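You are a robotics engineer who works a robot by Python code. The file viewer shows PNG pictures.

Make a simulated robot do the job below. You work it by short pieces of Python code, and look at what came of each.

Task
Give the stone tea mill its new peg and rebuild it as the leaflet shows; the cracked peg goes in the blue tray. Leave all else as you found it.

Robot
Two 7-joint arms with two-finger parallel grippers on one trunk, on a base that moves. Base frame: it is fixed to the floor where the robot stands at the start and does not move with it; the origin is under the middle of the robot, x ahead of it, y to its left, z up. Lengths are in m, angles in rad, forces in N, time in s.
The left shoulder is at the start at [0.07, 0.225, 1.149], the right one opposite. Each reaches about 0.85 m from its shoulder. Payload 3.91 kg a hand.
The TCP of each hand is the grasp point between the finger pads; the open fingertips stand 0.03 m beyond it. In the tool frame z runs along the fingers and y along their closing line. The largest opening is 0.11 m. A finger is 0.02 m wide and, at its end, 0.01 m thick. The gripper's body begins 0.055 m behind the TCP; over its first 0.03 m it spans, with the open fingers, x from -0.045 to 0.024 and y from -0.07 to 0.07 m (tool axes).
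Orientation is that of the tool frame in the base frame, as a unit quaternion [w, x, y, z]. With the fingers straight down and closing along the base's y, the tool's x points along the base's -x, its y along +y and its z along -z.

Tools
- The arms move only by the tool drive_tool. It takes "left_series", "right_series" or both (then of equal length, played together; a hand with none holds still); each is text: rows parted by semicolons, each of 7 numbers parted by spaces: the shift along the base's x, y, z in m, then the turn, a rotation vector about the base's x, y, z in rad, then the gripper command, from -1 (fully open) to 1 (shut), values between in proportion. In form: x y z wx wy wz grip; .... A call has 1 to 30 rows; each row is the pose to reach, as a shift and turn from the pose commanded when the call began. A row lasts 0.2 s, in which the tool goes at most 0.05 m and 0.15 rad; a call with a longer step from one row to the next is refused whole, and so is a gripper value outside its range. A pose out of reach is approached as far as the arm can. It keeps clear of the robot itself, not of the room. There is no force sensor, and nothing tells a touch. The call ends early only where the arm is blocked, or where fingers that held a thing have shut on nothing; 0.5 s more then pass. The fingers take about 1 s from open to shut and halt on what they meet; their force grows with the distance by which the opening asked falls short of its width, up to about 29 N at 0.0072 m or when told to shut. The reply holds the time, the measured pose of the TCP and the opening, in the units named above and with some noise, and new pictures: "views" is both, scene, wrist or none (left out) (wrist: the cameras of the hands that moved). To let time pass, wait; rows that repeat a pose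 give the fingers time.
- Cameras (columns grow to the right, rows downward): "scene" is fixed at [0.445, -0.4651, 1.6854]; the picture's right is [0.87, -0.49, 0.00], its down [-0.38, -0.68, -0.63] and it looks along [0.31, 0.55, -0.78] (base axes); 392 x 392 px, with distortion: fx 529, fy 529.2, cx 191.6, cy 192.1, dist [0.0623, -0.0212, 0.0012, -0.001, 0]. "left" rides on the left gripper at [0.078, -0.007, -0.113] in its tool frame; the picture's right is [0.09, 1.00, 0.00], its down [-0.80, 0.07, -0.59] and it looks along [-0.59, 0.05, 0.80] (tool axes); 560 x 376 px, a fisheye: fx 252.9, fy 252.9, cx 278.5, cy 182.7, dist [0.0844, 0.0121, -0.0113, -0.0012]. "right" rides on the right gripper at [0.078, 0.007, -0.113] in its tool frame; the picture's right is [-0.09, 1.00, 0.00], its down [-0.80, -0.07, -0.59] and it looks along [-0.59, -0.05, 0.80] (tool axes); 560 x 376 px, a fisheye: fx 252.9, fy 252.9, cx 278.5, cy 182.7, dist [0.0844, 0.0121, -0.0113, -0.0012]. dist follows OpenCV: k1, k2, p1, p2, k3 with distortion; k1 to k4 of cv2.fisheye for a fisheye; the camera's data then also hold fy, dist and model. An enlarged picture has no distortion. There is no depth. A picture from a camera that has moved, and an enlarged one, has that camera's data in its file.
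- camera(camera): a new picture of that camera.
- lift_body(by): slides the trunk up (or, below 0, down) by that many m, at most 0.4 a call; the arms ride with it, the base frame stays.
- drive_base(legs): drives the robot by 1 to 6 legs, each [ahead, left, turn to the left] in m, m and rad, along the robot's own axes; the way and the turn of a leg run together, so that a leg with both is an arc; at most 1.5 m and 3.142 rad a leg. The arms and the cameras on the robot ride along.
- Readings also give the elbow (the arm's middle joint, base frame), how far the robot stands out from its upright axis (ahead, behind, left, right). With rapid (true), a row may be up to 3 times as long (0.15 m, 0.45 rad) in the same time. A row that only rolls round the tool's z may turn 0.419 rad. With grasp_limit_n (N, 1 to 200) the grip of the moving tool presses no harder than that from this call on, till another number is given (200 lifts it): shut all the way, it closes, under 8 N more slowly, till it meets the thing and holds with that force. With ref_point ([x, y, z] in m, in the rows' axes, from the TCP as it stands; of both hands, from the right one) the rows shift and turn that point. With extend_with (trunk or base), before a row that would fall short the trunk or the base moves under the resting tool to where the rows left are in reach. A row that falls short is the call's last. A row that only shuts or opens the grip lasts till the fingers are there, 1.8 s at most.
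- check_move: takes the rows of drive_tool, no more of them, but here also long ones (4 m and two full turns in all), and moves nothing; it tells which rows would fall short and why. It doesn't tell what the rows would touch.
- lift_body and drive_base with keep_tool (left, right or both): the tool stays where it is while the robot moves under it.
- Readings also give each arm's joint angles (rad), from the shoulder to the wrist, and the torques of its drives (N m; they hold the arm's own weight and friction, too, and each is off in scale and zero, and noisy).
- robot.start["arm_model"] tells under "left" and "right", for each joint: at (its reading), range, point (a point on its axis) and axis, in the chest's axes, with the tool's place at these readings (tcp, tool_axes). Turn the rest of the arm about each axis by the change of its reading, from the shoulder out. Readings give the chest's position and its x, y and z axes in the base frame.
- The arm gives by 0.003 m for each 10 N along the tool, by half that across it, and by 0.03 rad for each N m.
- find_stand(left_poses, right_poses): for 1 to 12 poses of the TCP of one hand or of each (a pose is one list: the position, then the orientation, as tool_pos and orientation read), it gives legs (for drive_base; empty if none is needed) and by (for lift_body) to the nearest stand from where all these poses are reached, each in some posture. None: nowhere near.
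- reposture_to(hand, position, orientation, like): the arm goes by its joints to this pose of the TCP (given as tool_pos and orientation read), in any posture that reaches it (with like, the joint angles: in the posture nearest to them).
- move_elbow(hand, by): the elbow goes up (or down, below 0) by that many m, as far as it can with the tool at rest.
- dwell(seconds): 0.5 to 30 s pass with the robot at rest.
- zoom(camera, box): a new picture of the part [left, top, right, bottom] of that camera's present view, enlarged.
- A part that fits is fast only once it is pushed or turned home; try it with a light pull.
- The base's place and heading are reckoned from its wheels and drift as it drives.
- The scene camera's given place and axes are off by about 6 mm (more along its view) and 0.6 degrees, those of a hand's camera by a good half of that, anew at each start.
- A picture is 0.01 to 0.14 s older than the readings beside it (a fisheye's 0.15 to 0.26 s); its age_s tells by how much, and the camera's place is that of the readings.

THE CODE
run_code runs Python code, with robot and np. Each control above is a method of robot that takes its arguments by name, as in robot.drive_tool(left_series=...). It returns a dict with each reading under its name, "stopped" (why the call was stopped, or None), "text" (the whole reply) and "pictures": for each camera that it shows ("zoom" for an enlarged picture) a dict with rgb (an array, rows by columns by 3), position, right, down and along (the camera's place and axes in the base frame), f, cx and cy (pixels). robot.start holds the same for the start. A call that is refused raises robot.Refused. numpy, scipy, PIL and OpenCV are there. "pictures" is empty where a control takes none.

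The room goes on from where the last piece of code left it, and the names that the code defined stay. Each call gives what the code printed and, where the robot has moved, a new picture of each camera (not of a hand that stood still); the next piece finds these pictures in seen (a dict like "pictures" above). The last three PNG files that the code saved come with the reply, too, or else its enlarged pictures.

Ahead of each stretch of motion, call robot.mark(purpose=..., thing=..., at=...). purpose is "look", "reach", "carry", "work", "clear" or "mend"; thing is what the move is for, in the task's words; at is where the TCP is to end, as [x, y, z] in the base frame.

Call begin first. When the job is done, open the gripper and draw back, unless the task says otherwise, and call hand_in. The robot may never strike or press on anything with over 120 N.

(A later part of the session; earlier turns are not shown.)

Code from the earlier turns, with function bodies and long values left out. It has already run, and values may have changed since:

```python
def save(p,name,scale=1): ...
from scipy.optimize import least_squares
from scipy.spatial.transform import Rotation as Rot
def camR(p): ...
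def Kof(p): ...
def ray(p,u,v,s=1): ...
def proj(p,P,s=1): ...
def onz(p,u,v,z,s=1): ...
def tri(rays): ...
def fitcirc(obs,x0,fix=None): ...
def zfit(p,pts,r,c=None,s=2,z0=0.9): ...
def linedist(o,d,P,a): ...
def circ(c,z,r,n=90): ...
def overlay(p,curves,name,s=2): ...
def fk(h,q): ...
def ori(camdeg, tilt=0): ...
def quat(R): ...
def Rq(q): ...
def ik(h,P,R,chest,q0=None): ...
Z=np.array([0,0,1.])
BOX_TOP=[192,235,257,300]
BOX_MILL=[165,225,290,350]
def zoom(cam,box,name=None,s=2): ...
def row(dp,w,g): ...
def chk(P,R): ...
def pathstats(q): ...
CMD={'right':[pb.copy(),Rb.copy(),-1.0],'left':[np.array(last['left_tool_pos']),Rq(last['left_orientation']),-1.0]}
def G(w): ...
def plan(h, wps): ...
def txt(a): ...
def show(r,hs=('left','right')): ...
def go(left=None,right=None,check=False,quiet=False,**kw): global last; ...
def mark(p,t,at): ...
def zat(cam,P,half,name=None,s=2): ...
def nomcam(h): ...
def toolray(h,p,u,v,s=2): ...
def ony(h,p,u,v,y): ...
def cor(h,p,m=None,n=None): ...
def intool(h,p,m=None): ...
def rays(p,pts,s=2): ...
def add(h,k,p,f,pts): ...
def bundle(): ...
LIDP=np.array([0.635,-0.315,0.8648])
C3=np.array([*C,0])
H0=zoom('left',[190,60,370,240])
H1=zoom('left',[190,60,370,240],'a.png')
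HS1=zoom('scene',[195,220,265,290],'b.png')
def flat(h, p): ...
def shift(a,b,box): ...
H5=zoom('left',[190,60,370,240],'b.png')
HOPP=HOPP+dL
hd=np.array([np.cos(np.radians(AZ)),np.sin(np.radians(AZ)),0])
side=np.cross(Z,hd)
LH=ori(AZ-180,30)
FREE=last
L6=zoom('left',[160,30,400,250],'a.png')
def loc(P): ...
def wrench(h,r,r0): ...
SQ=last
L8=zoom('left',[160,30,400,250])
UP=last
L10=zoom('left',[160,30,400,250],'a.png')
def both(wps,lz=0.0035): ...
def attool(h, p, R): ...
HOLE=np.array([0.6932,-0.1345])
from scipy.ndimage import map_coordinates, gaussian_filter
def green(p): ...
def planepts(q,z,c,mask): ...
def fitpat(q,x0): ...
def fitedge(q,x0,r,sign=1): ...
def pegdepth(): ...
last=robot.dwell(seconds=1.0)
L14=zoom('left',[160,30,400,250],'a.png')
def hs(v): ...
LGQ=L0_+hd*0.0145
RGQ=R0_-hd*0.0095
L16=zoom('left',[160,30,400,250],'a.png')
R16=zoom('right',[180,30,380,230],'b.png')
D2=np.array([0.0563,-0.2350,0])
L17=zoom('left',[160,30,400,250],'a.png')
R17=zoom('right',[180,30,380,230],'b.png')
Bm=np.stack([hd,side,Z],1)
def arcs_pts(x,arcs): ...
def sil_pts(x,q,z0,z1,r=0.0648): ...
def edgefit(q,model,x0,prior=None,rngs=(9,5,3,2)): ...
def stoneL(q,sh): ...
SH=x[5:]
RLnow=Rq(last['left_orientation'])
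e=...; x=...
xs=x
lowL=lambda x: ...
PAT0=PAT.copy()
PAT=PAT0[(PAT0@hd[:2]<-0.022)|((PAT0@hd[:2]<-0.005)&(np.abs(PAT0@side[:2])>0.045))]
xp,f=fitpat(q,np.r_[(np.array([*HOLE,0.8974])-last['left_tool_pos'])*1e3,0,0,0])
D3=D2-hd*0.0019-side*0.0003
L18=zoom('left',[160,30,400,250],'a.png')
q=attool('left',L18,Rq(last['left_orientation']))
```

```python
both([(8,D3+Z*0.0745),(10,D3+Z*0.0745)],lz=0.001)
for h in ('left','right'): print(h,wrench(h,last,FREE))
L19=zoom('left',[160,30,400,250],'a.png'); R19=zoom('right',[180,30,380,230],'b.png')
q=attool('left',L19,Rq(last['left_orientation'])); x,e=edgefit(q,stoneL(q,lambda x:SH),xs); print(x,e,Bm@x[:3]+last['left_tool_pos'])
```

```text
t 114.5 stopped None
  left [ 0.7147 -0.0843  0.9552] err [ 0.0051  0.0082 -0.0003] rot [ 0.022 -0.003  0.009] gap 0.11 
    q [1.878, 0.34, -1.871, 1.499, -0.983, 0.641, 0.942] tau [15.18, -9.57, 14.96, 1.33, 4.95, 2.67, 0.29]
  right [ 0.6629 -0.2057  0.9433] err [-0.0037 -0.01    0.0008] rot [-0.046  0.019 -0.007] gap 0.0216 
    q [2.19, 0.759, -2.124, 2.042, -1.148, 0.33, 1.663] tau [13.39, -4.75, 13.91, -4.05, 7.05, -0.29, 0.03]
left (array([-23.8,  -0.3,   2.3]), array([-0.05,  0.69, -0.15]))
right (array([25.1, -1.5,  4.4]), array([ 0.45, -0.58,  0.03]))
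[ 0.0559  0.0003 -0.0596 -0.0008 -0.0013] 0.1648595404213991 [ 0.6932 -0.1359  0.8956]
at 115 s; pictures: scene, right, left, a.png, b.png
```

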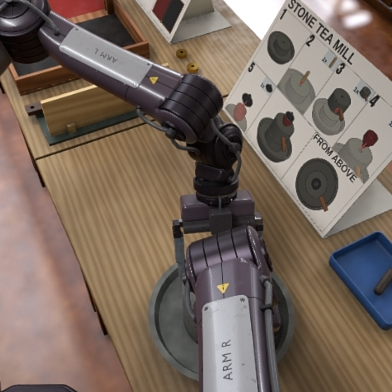

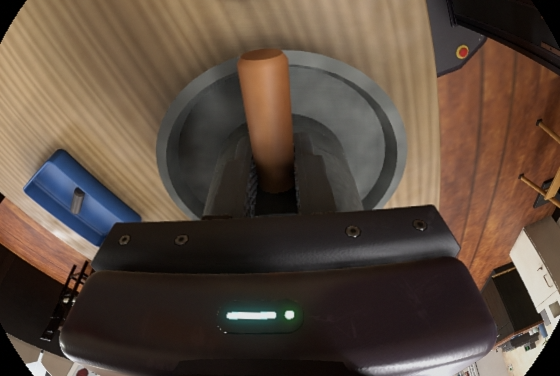

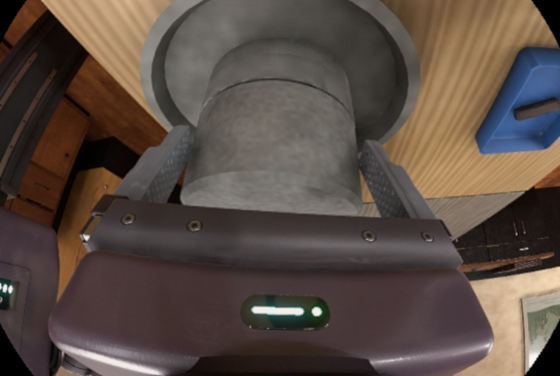

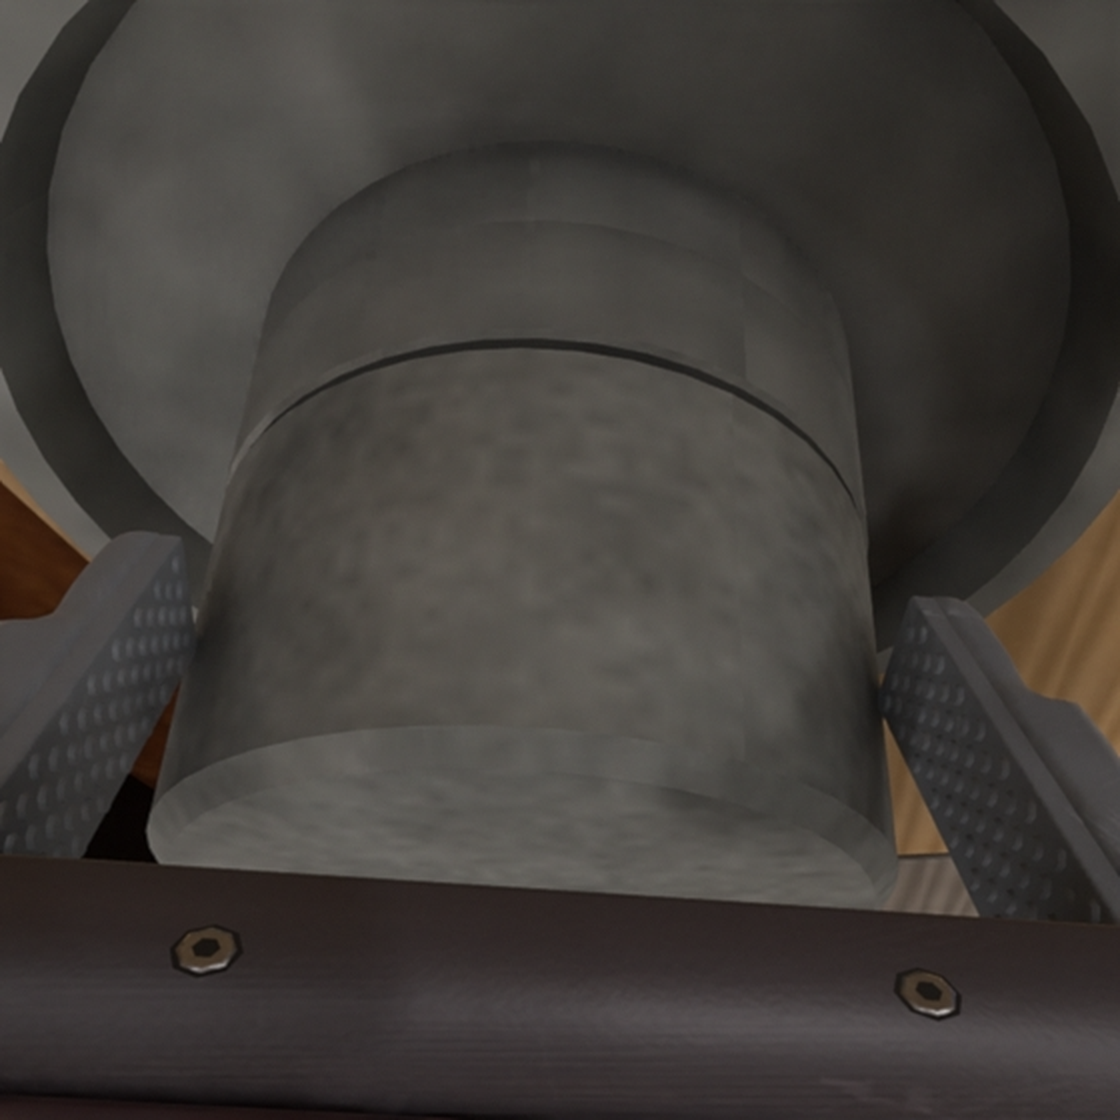

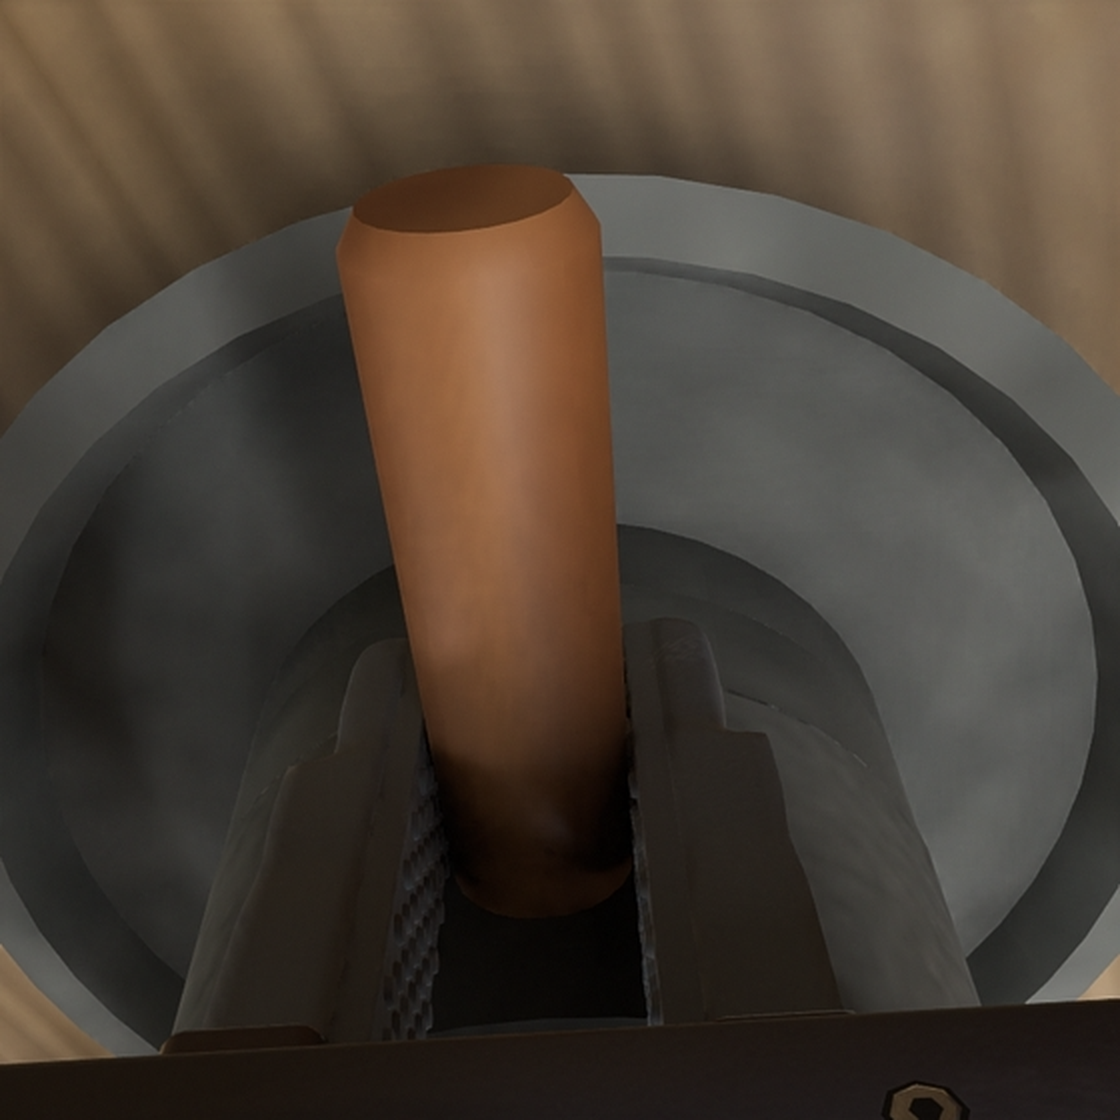

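```python
mark('clear','upper stone of the mill',C3-hd*0.11+Z*0.96)
go(left=[(3,CMD['left'][0]-hd*0.0075+Z*0.001,None,-1),(4,CMD['left'][0]-hd*0.0075+Z*0.001,None,-1)],right=[(3,CMD['right'][0]+Z*0.002,None,1)])
for h in ('left','right'): print(h,wrench(h,last,FREE))
L20=zoom('left',[160,30,400,250],'a.png')
save(np.concatenate([p['rgb'][y:y+50,150:400] for p,y in ((L6,185),(L8,160),(L19,152),(L20,152))]),'b.png',4)
```

```text
t 115.4 stopped None
  left [ 0.7152 -0.0838  0.9549] err [ 0.0027  0.0018 -0.0016] rot [0.011 0.002 0.007] gap 0.11 
    q [1.874, 0.354, -1.869, 1.503, -0.977, 0.648, 0.934] tau [16.68, -3.85, 11.51, -1.5, 2.59, 1.2, 0.15]
  right [ 0.6629 -0.2053  0.9433] err [-0.0037 -0.0096 -0.0012] rot [-0.044  0.016 -0.009] gap 0.0216 
    q [2.189, 0.754, -2.119, 2.042, -1.147, 0.33, 1.672] tau [15.25, -3.79, 14.55, -3.87, 5.83, 0.02, -0.13]
left (array([-9.9,  1. ,  1.2]), array([-0.3 ,  0.42, -0.13]))
right (array([19. ,  0.3, -3.1]), array([ 0.36, -0.6 , -0.12]))
at 115 s; pictures: scene, a.png, b.png
```

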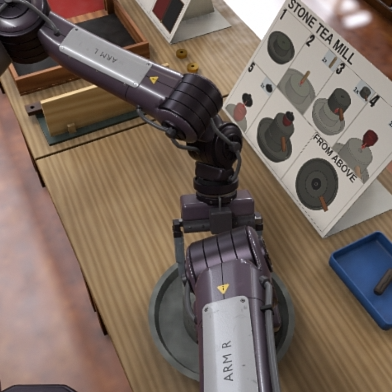

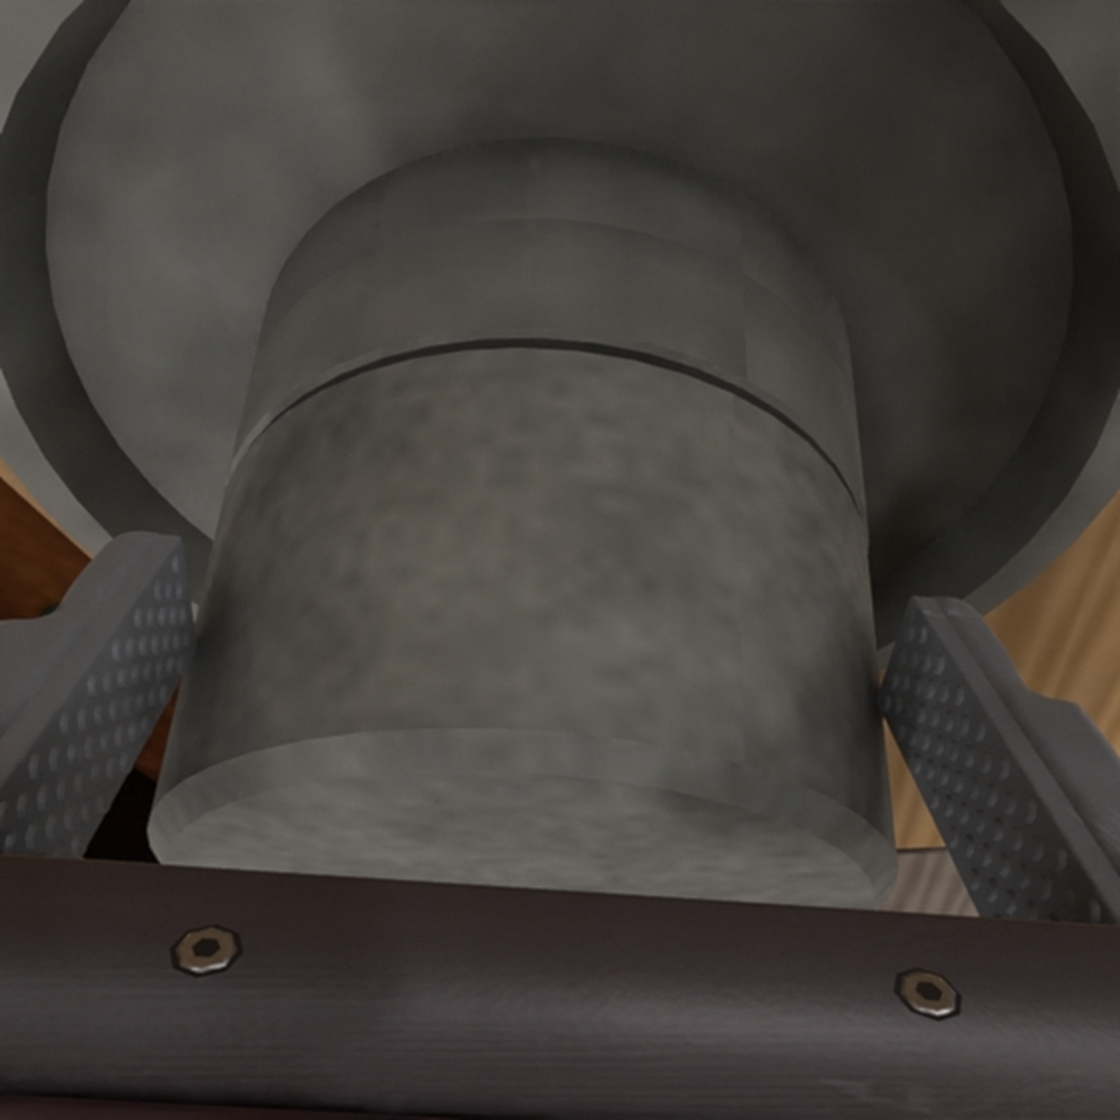

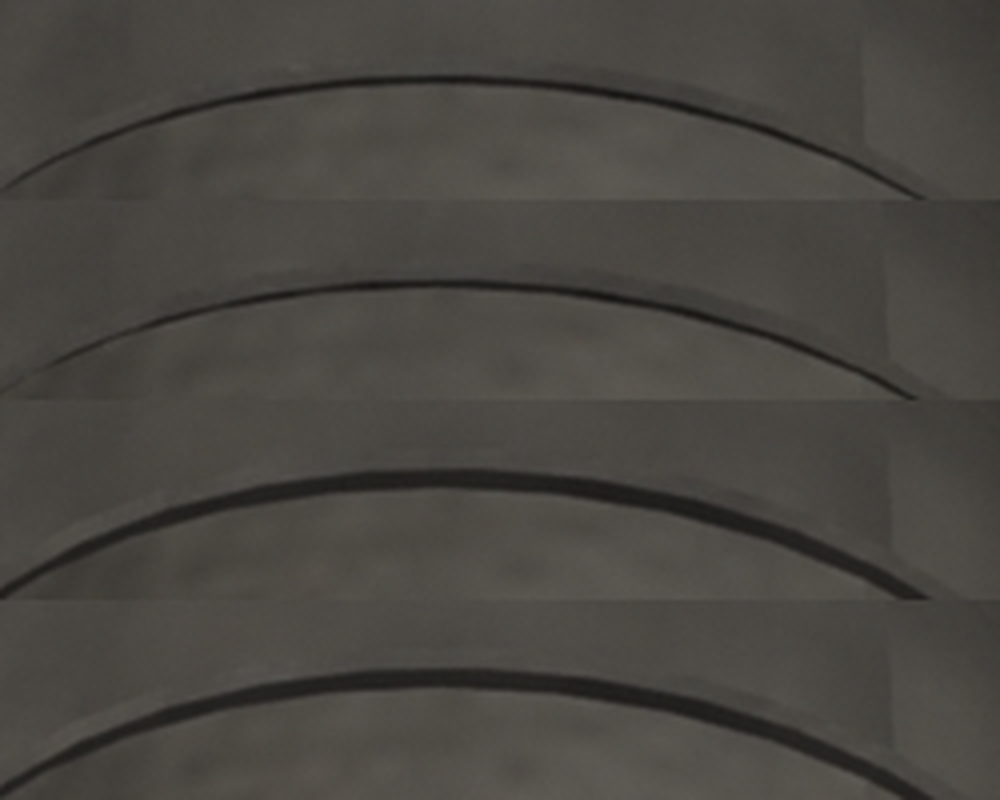

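```python
go(left=[(3,CMD['left'][0]-hd*0.013,None,-1),(4,CMD['left'][0]-hd*0.013,None,-1)])
for h in ('left','right'): print(h,wrench(h,last,FREE))
show(last,['right'])
L21=zoom('left',[160,30,400,250],'a.png')
save(np.concatenate([p['rgb'][y:y+60,150:400] for p,y in ((L6,180),(L20,147),(L21,170))]),'b.png',4)
```

```text
t 117.1 stopped None
  left [ 0.7175 -0.0715  0.9566] err [-0.0001  0.0021  0.0001] rot [-0.     0.001  0.003] gap 0.1099 
    q [1.874, 0.384, -1.876, 1.506, -0.977, 0.661, 0.902] tau [18.04, -0.83, 8.85, -3.79, 0.77, 0.34, 0.15]
left (array([-0.7,  0.7,  0.1]), array([ 0.04, -0.05,  0.05]))
right (array([15.7,  0.4, -2.9]), array([ 0.08, -0.16,  0.04]))
t 117.1 stopped None
  right [ 0.663  -0.203   0.9439] err [-0.0036 -0.0073 -0.0006] rot [-0.031  0.018 -0.008] gap 0.0215 
    q [2.185, 0.757, -2.117, 2.044, -1.138, 0.328, 1.672] tau [14.87, -3.85, 13.28, -3.69, 4.5, -0.18, -0.01]
at 117 s; pictures: scene, left, a.png, b.png
```

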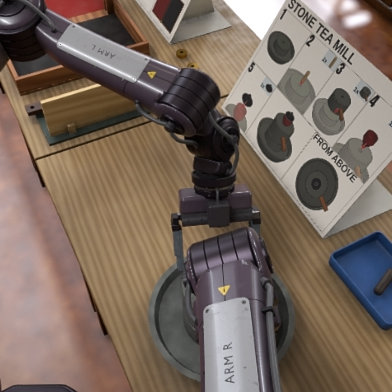

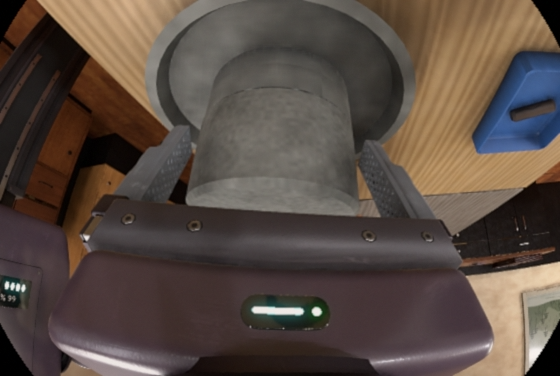

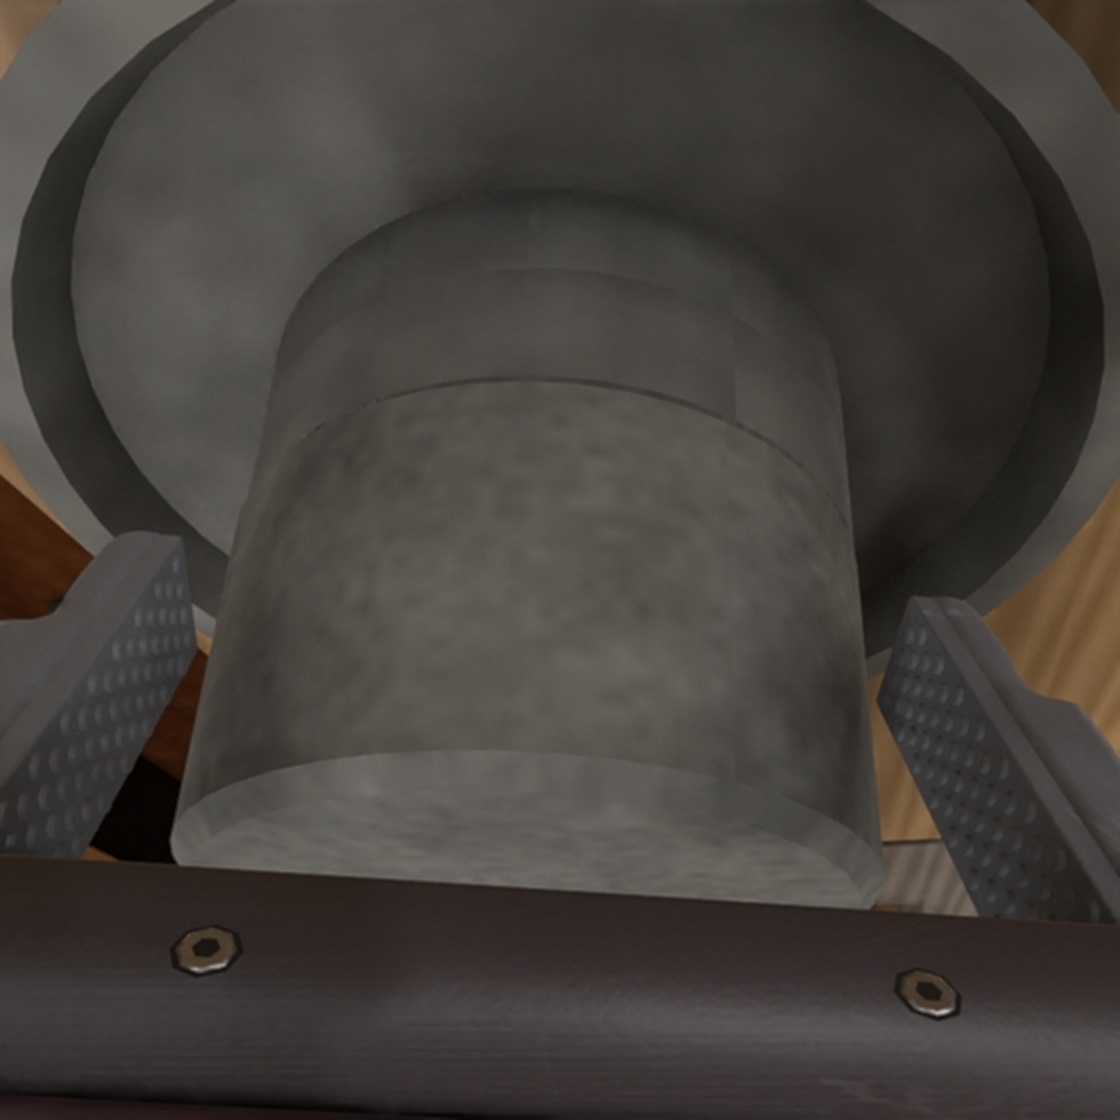

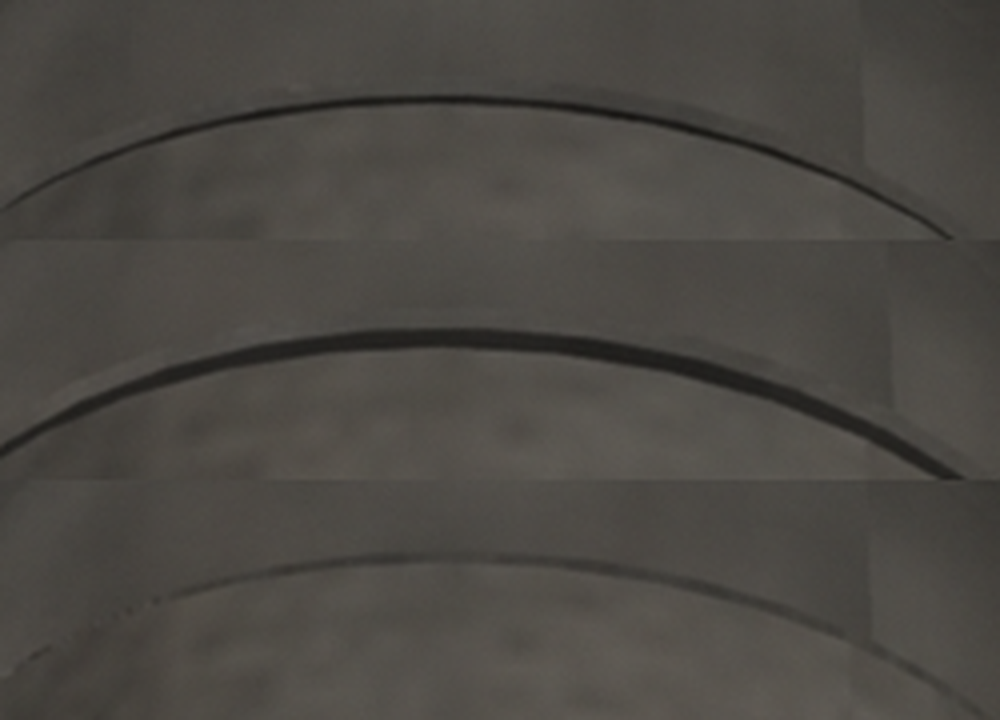

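```python
def stoneoff(p,r):
    q=attool('left',p,Rq(r['left_orientation'])); x0=Bm.T@(np.array([*HOLE,0.8965])-r['left_tool_pos'])
    x,e=edgefit(q,stoneL(q,lambda x:SH),np.r_[x0,0,0],prior=lambda x:x[3:5]*300); return x
Rm=np.array(last['right_tool_pos']); Rm[2]=CMD['right'][0][2]; x21=stoneoff(L21,last)
go(right=[(4,Rm+hd*0.0055,None,1),(6,Rm+hd*0.0055,None,1)]); print(wrench('right',last,FREE))
L22=zoom('left',[160,30,400,250]); print('stone moved',stoneoff(L22,last)-x21,'dish',shift(L21,L22,(10,20,140,220)))
save(np.concatenate([p['rgb'][y:y+60,150:400] for p,y in ((L6,180),(L21,170),(L22,170))]),'b.png',4)
```

```text
t 118.4 stopped None
  right [ 0.6613 -0.206   0.9425] err [ 0.0004  0.0021 -0.002 ] rot [-0.003  0.004 -0.002] gap 0.0215 
    q [2.19, 0.813, -2.122, 2.072, -1.124, 0.314, 1.648] tau [14.11, -1.87, 8.1, -2.96, -0.88, 0.13, -0.07]
(array([-3.8,  0.3, -5.9]), array([ 0.04,  0.51, -0.02]))
stone moved [ 0.0051 -0.0005  0.0009 -0.0011  0.0003] dish (array([ 3.2515, 11.5588], dtype=float32), 0.977)
at 118 s; pictures: scene, right, b.png
```

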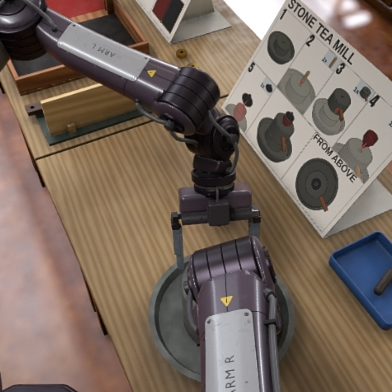

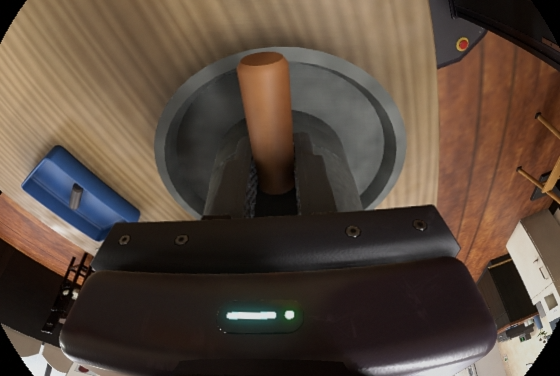

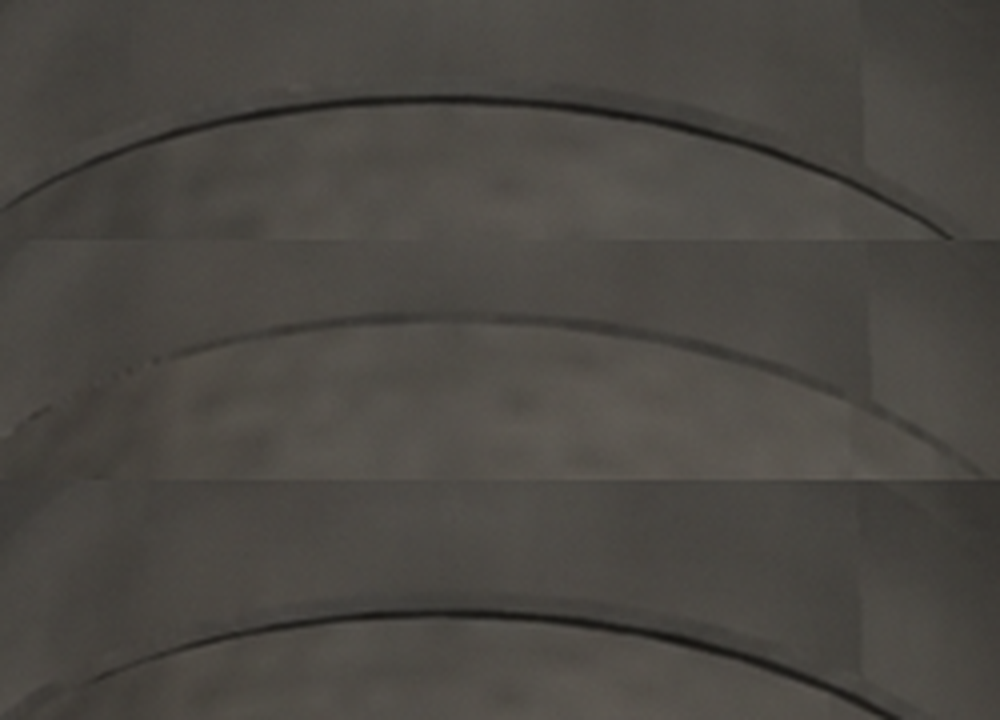

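```python
Rm=np.array(last['right_tool_pos'])
go(right=[(1,Rm,None,1),(2,Rm,None,G(0.05))],quiet=True)
mark('reach','hopper of the mill',HOPP)
Lm=CMD['left'][0]; HOPP2=HOPP+Z*0.0005
go(left=[(4,C3-hd*0.115+Z*0.965,ori(73,25),-1),(13,HOPP2+Z*0.06,ori(115),G(0.09)),(17,HOPP2+Z*0.004,ori(115),G(0.078)),(19,HOPP2,ori(115),G(0.075)),(20,HOPP2,ori(115),G(0.075))],
   right=[(5,Rm+hd*0.02+Z*0.058,None,G(0.05)),(10,LIDP+[0.002,0.008,0.115],ori(232,3),G(0.045)),(15,LIDP+Z*0.03,ori(225),G(0.045))])
H6=zoom('left',[190,60,370,240],'a.png'); print(shift(H5,H6,(150,200,400,450)))
TOP2=zoom('scene',BOX_TOP,'b.png'); LID3=zoom('right',[200,40,360,200],'c.png'); MILL2=zoom('scene',BOX_MILL)
```

```text
t 125.1 stopped None
  left [0.8045 0.0606 0.8831] err [ 0.0008  0.0002 -0.0017] rot [-0.002  0.001 -0.002] gap 0.0748 
    q [1.873, 0.241, -2.129, 1.229, -1.203, 0.435, 1.419] tau [19.0, 0.15, 7.06, -4.27, 0.15, -0.16, 0.23]
  right [ 0.6343 -0.3164  0.8948] err [-0.0007 -0.0014  0.    ] rot [ 0.001 -0.002  0.003] gap 0.0469 
    q [2.185, 1.005, -2.269, 2.091, -1.274, 0.188, 1.785] tau [11.36, -4.45, 7.56, -1.5, -0.05, -0.01, -0.02]
(array([-3.0453,  3.7579], dtype=float32), 0.993)
at 125 s; pictures: scene, right, left, a.png, b.png, c.png
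```

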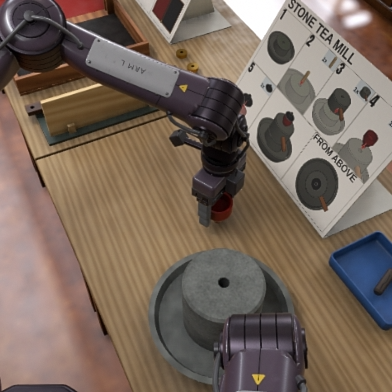

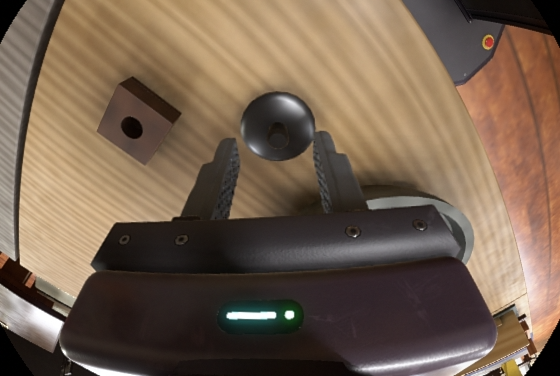

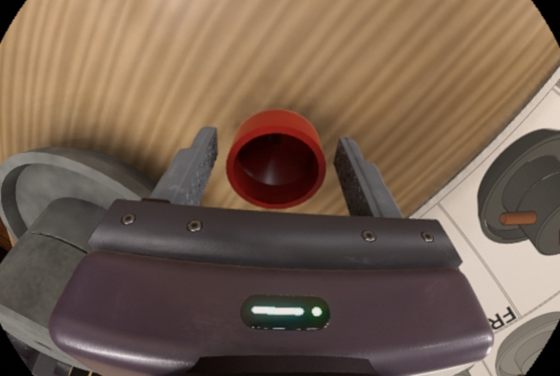

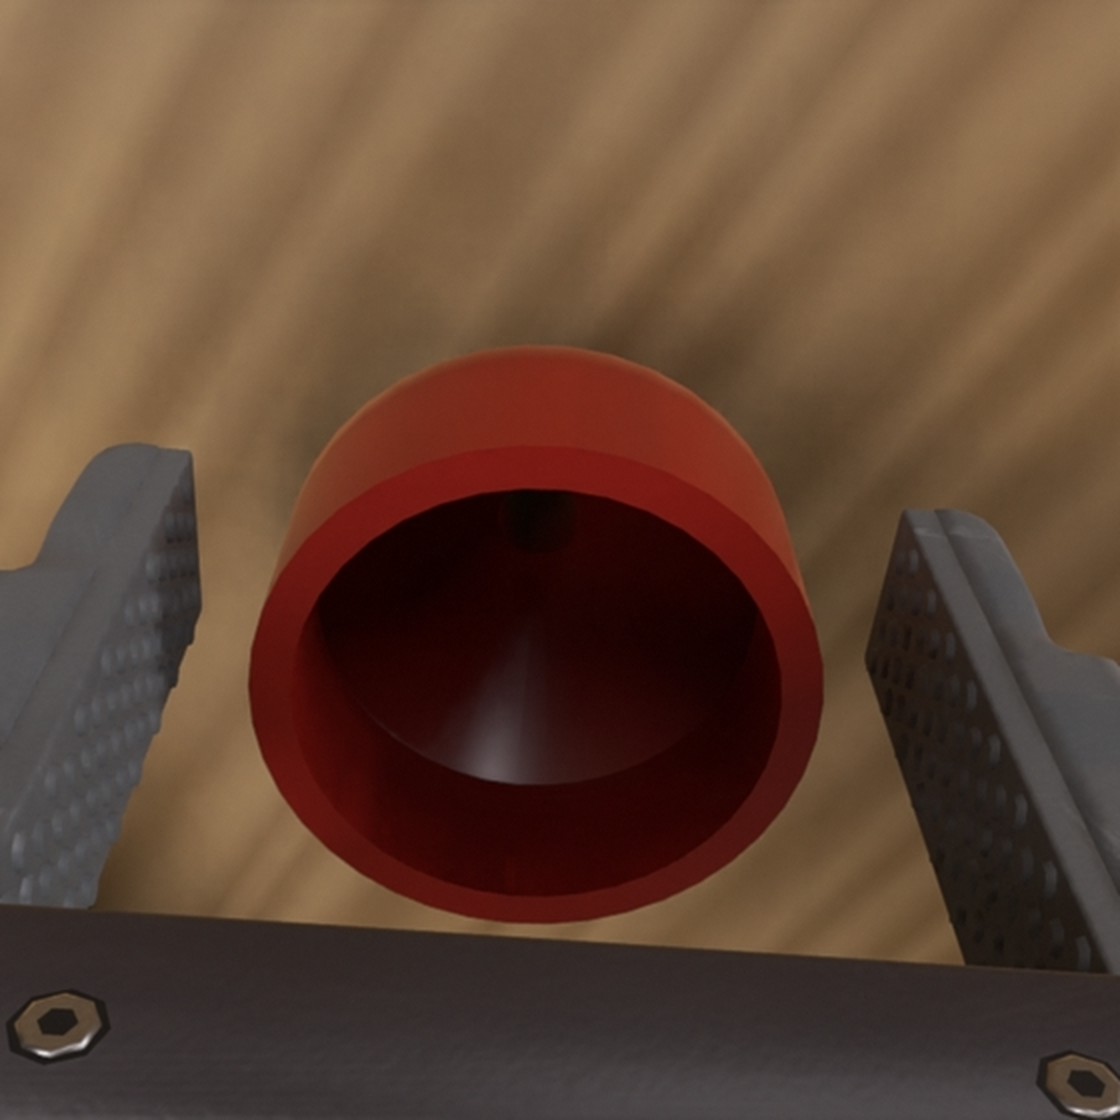

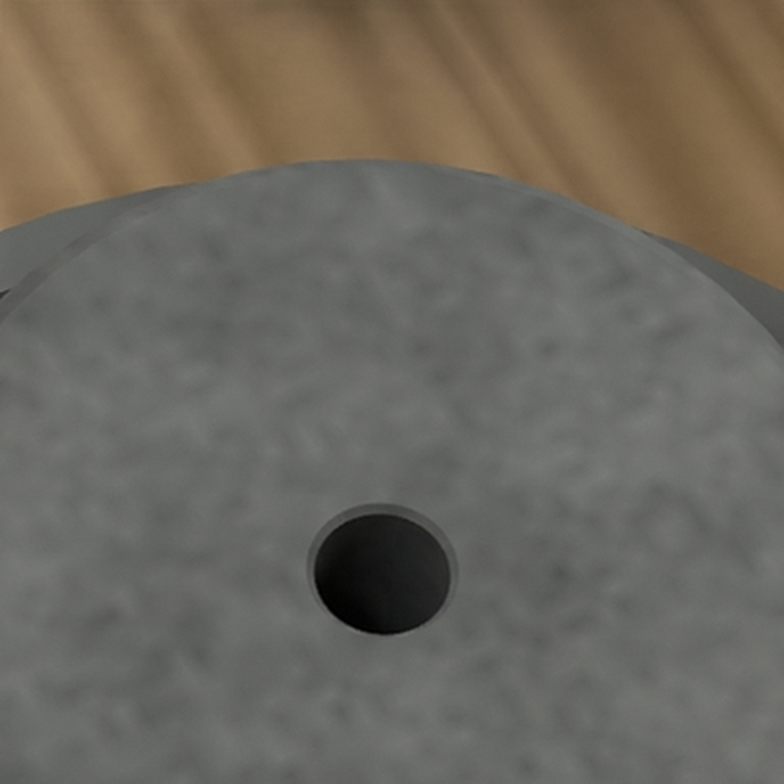

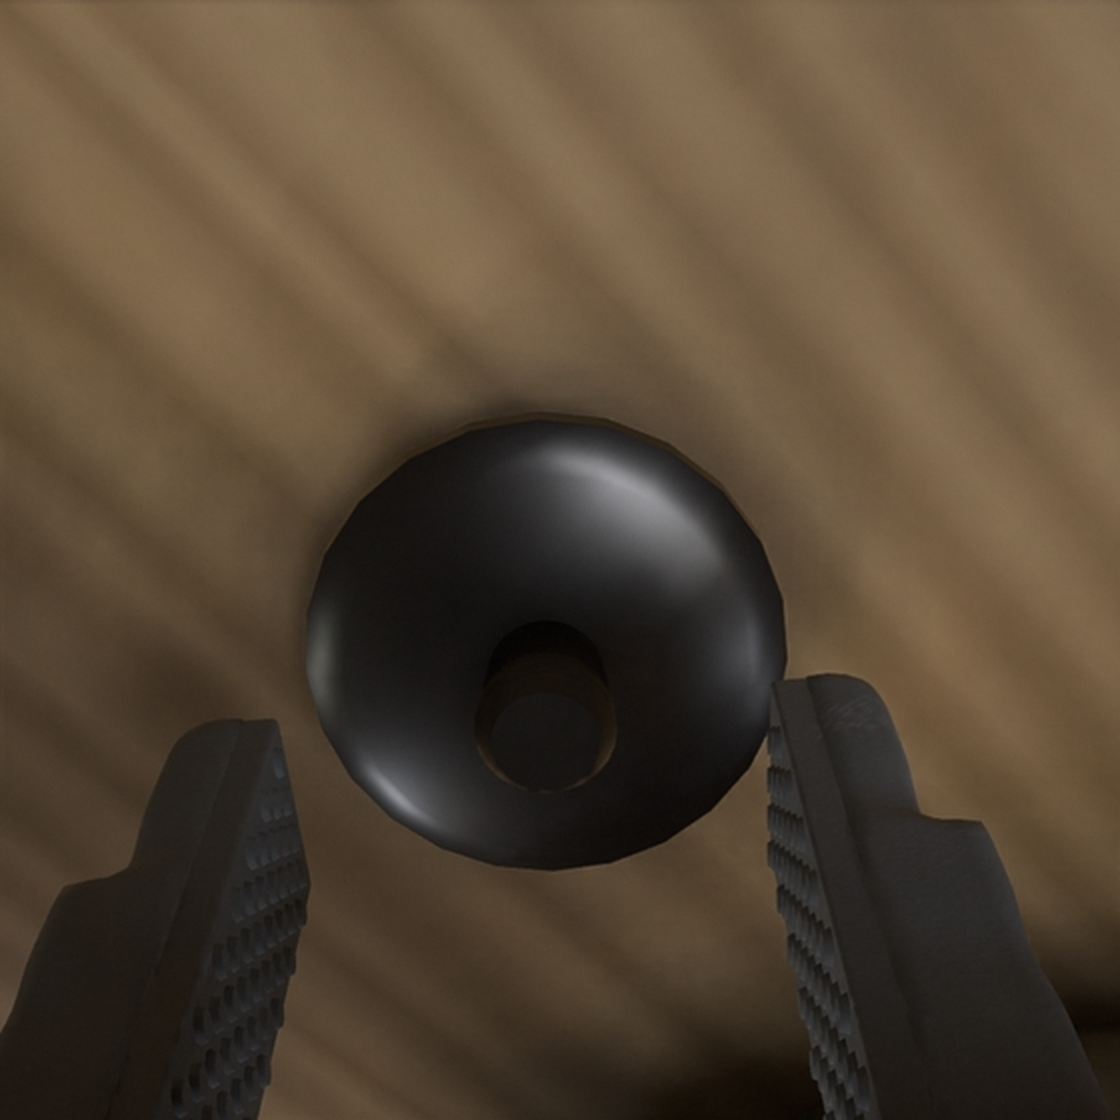

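```python
h1=fitcirc([(HS1,[(330,753),(285,738),(262,700),(378,735),(399,690)],2)],[.69,-.137,.964,.01],{2:.964,3:.0099})[0]
h2=fitcirc([(TOP2,[(307,568),(460,570),(383,502),(383,636)],2)],[.69,-.137,.964,.01],{2:.964})[0]; print(h1,h2); dS=np.r_[h2[:2]-h1[:2],0]
HP3=HOPP2-ori(115)[:,1]*0.0006
go(left=[(2,HP3,None,G(0.06)),(4,HP3,None,G(0.052)),(5,HP3,None,1)],grasp_limit_n=25)
HI=np.array([0.6927,-0.1325,1.0105])+dS
mark('carry','hopper of the mill',HI)
go(left=[(5,HP3+[-0.012,-0.02,0.125],None,1),(11,HI+[0.008,0.014,0.04],None,1),(15,HI+Z*0.027,None,1),(17,HI+Z*0.027,None,1)])
HF=last
H7=zoom('left',[190,60,370,240],'a.png'); H7b=zoom('left',[170,5,390,215],'c.png'); print('in hand vs first',shift(H1,H7,(150,200,400,450))); HS7=zoom('scene',[195,220,265,290],'b.png')
```

```text
[ 0.6888 -0.1367  0.964   0.0099] [ 0.6874 -0.1373  0.964   0.0097]
t 127.1 stopped None
  left [0.804  0.061  0.8845] err [ 0.0008  0.0009 -0.0003] rot [ 0.     0.004 -0.002] gap 0.0546 
    q [1.874, 0.241, -2.129, 1.227, -1.206, 0.435, 1.415] tau [19.04, -0.93, 6.66, -4.78, 0.02, -0.01, 0.15]
t 130.5 stopped None
  left [ 0.691  -0.1325  1.0375] err [-0.0003  0.0006  0.    ] rot [ 0.002  0.003 -0.002] gap 0.0546 
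    q [2.274, -0.129, -1.993, 1.339, -1.234, 0.792, 1.883] tau [15.41, 5.79, 5.72, -7.0, 0.07, -0.04, 0.16]
in hand vs first (array([-0.6264,  1.975 ], dtype=float32), 0.99)
at 131 s; pictures: scene, left, a.png, c.png, b.png
```

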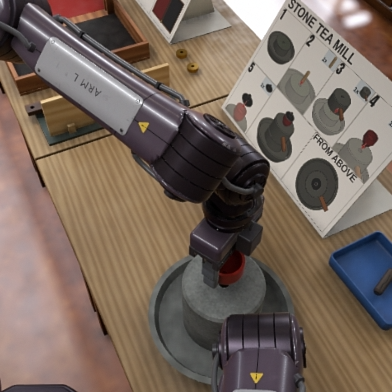

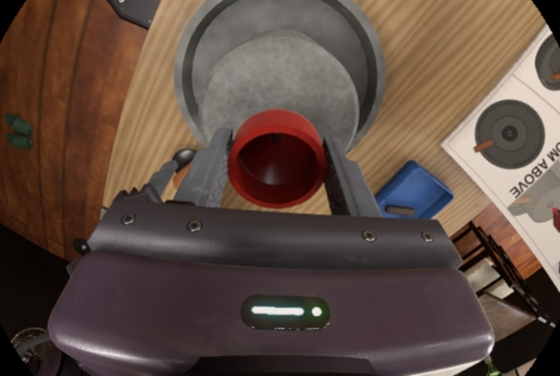

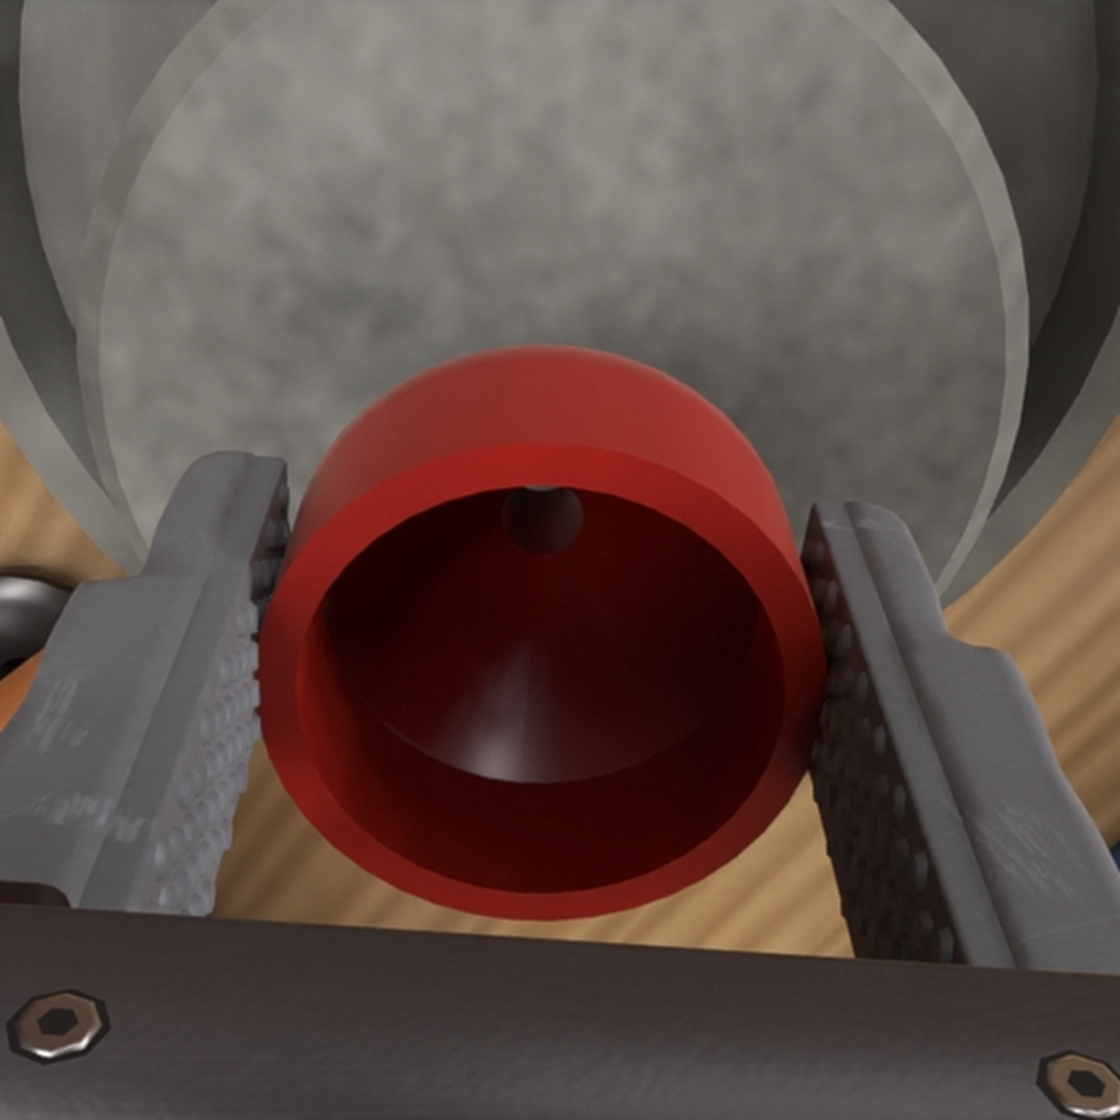

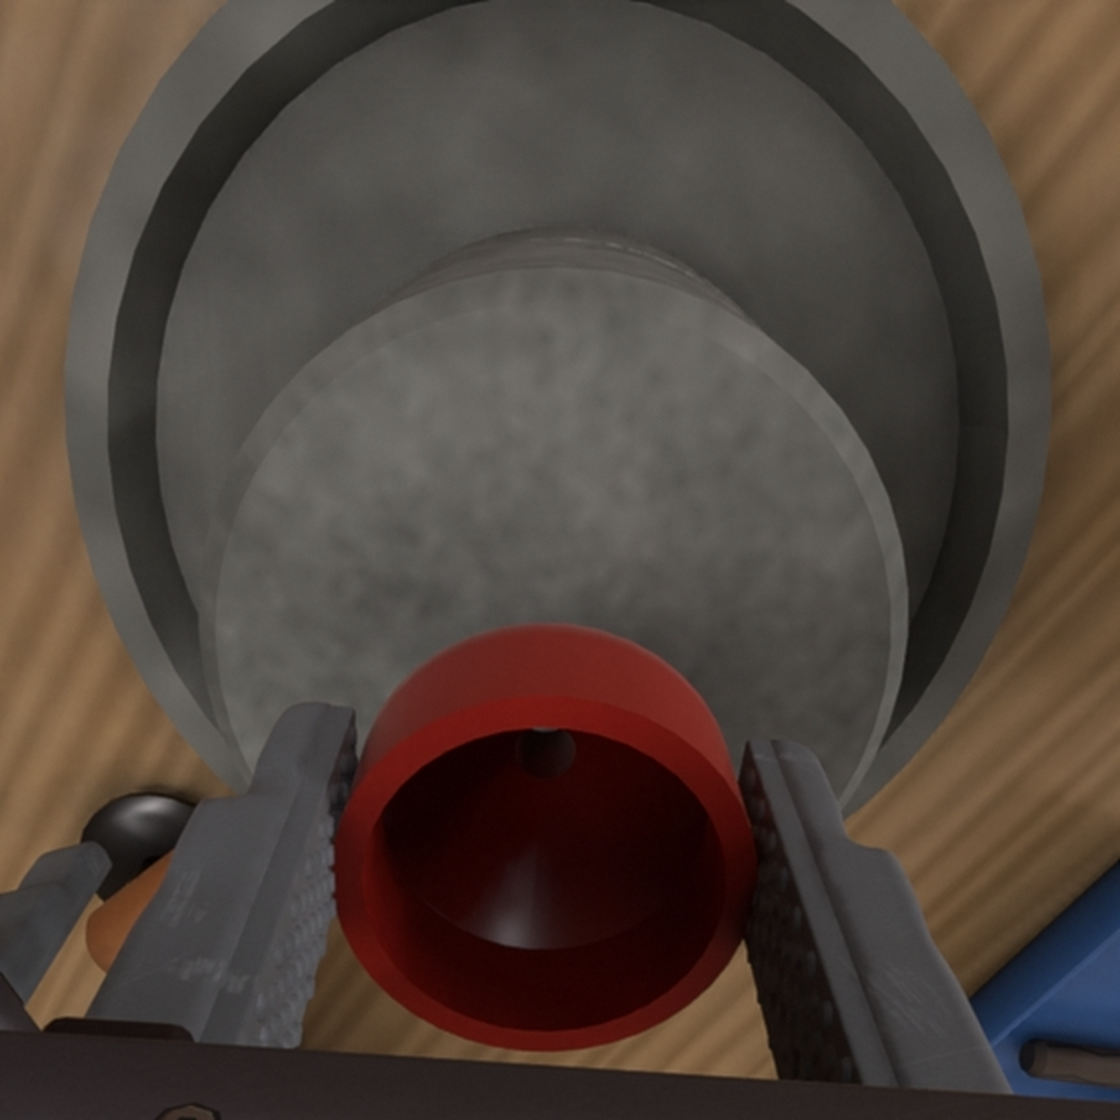

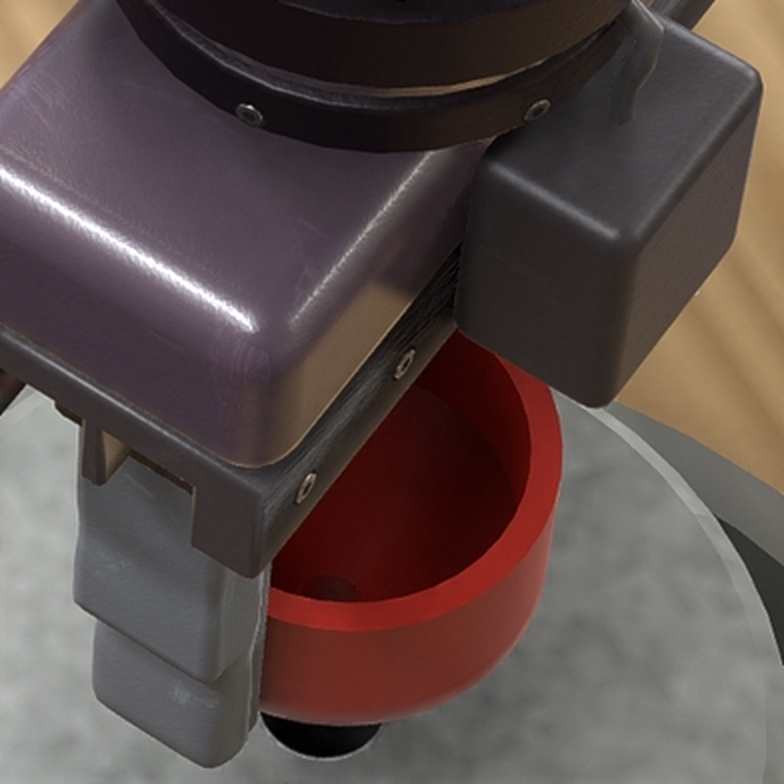

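```python
def ring(c,r,a0,a1):
    t=np.radians(np.linspace(a0,a1,int(abs(a1-a0)/2))); return np.c_[r*np.cos(t),r*np.sin(t),0*t]+c
RL=ori(115); offs=[]
for n,p,z in (('seated first',H0,-0.046),('now',H7,-0.073)):
    q=attool('left',p,RL)
    xa,e1=edgefit(q,lambda x:[ring(x,0.0609,115+a,115+b) for a,b in ((-110,-55),(55,110))]+[ring(x-Z*0.0041,0.0648,115+a,115+b) for a,b in ((-100,-55),(55,100))],[0.001,-0.002,z],rngs=(4,3,2,2))
    xb,e2=edgefit(q,lambda x:[ring(x,0.0278,115+a,115+b) for a,b in ((-60,60),(125,235))],[0.001,-0.002,-0.005])
    print(n,xa,e1,xb,e2,'stone-hopper',xa-xb); offs.append(xa-xb)
    overlay(q,[ring(xa,0.0609,0,360),ring(xa-Z*0.0041,0.0648,0,360),ring(xb,.0278,0,360)],'a.png' if n=='now' else 'b.png')
```

```text
seated first [ 0.0017 -0.0024 -0.0476] 0.37459586558930774 [ 0.0011 -0.0023 -0.0051] 0.18734013998185145 stone-hopper [ 0.0006 -0.0001 -0.0425]
now [ 0.0013 -0.0025 -0.0709] 0.6064874174539222 [ 0.0013 -0.0026 -0.0049] 0.17344364320718667 stone-hopper [ 0.0001  0.0001 -0.066 ]
at 131 s; pictures: b.png, a.png
```

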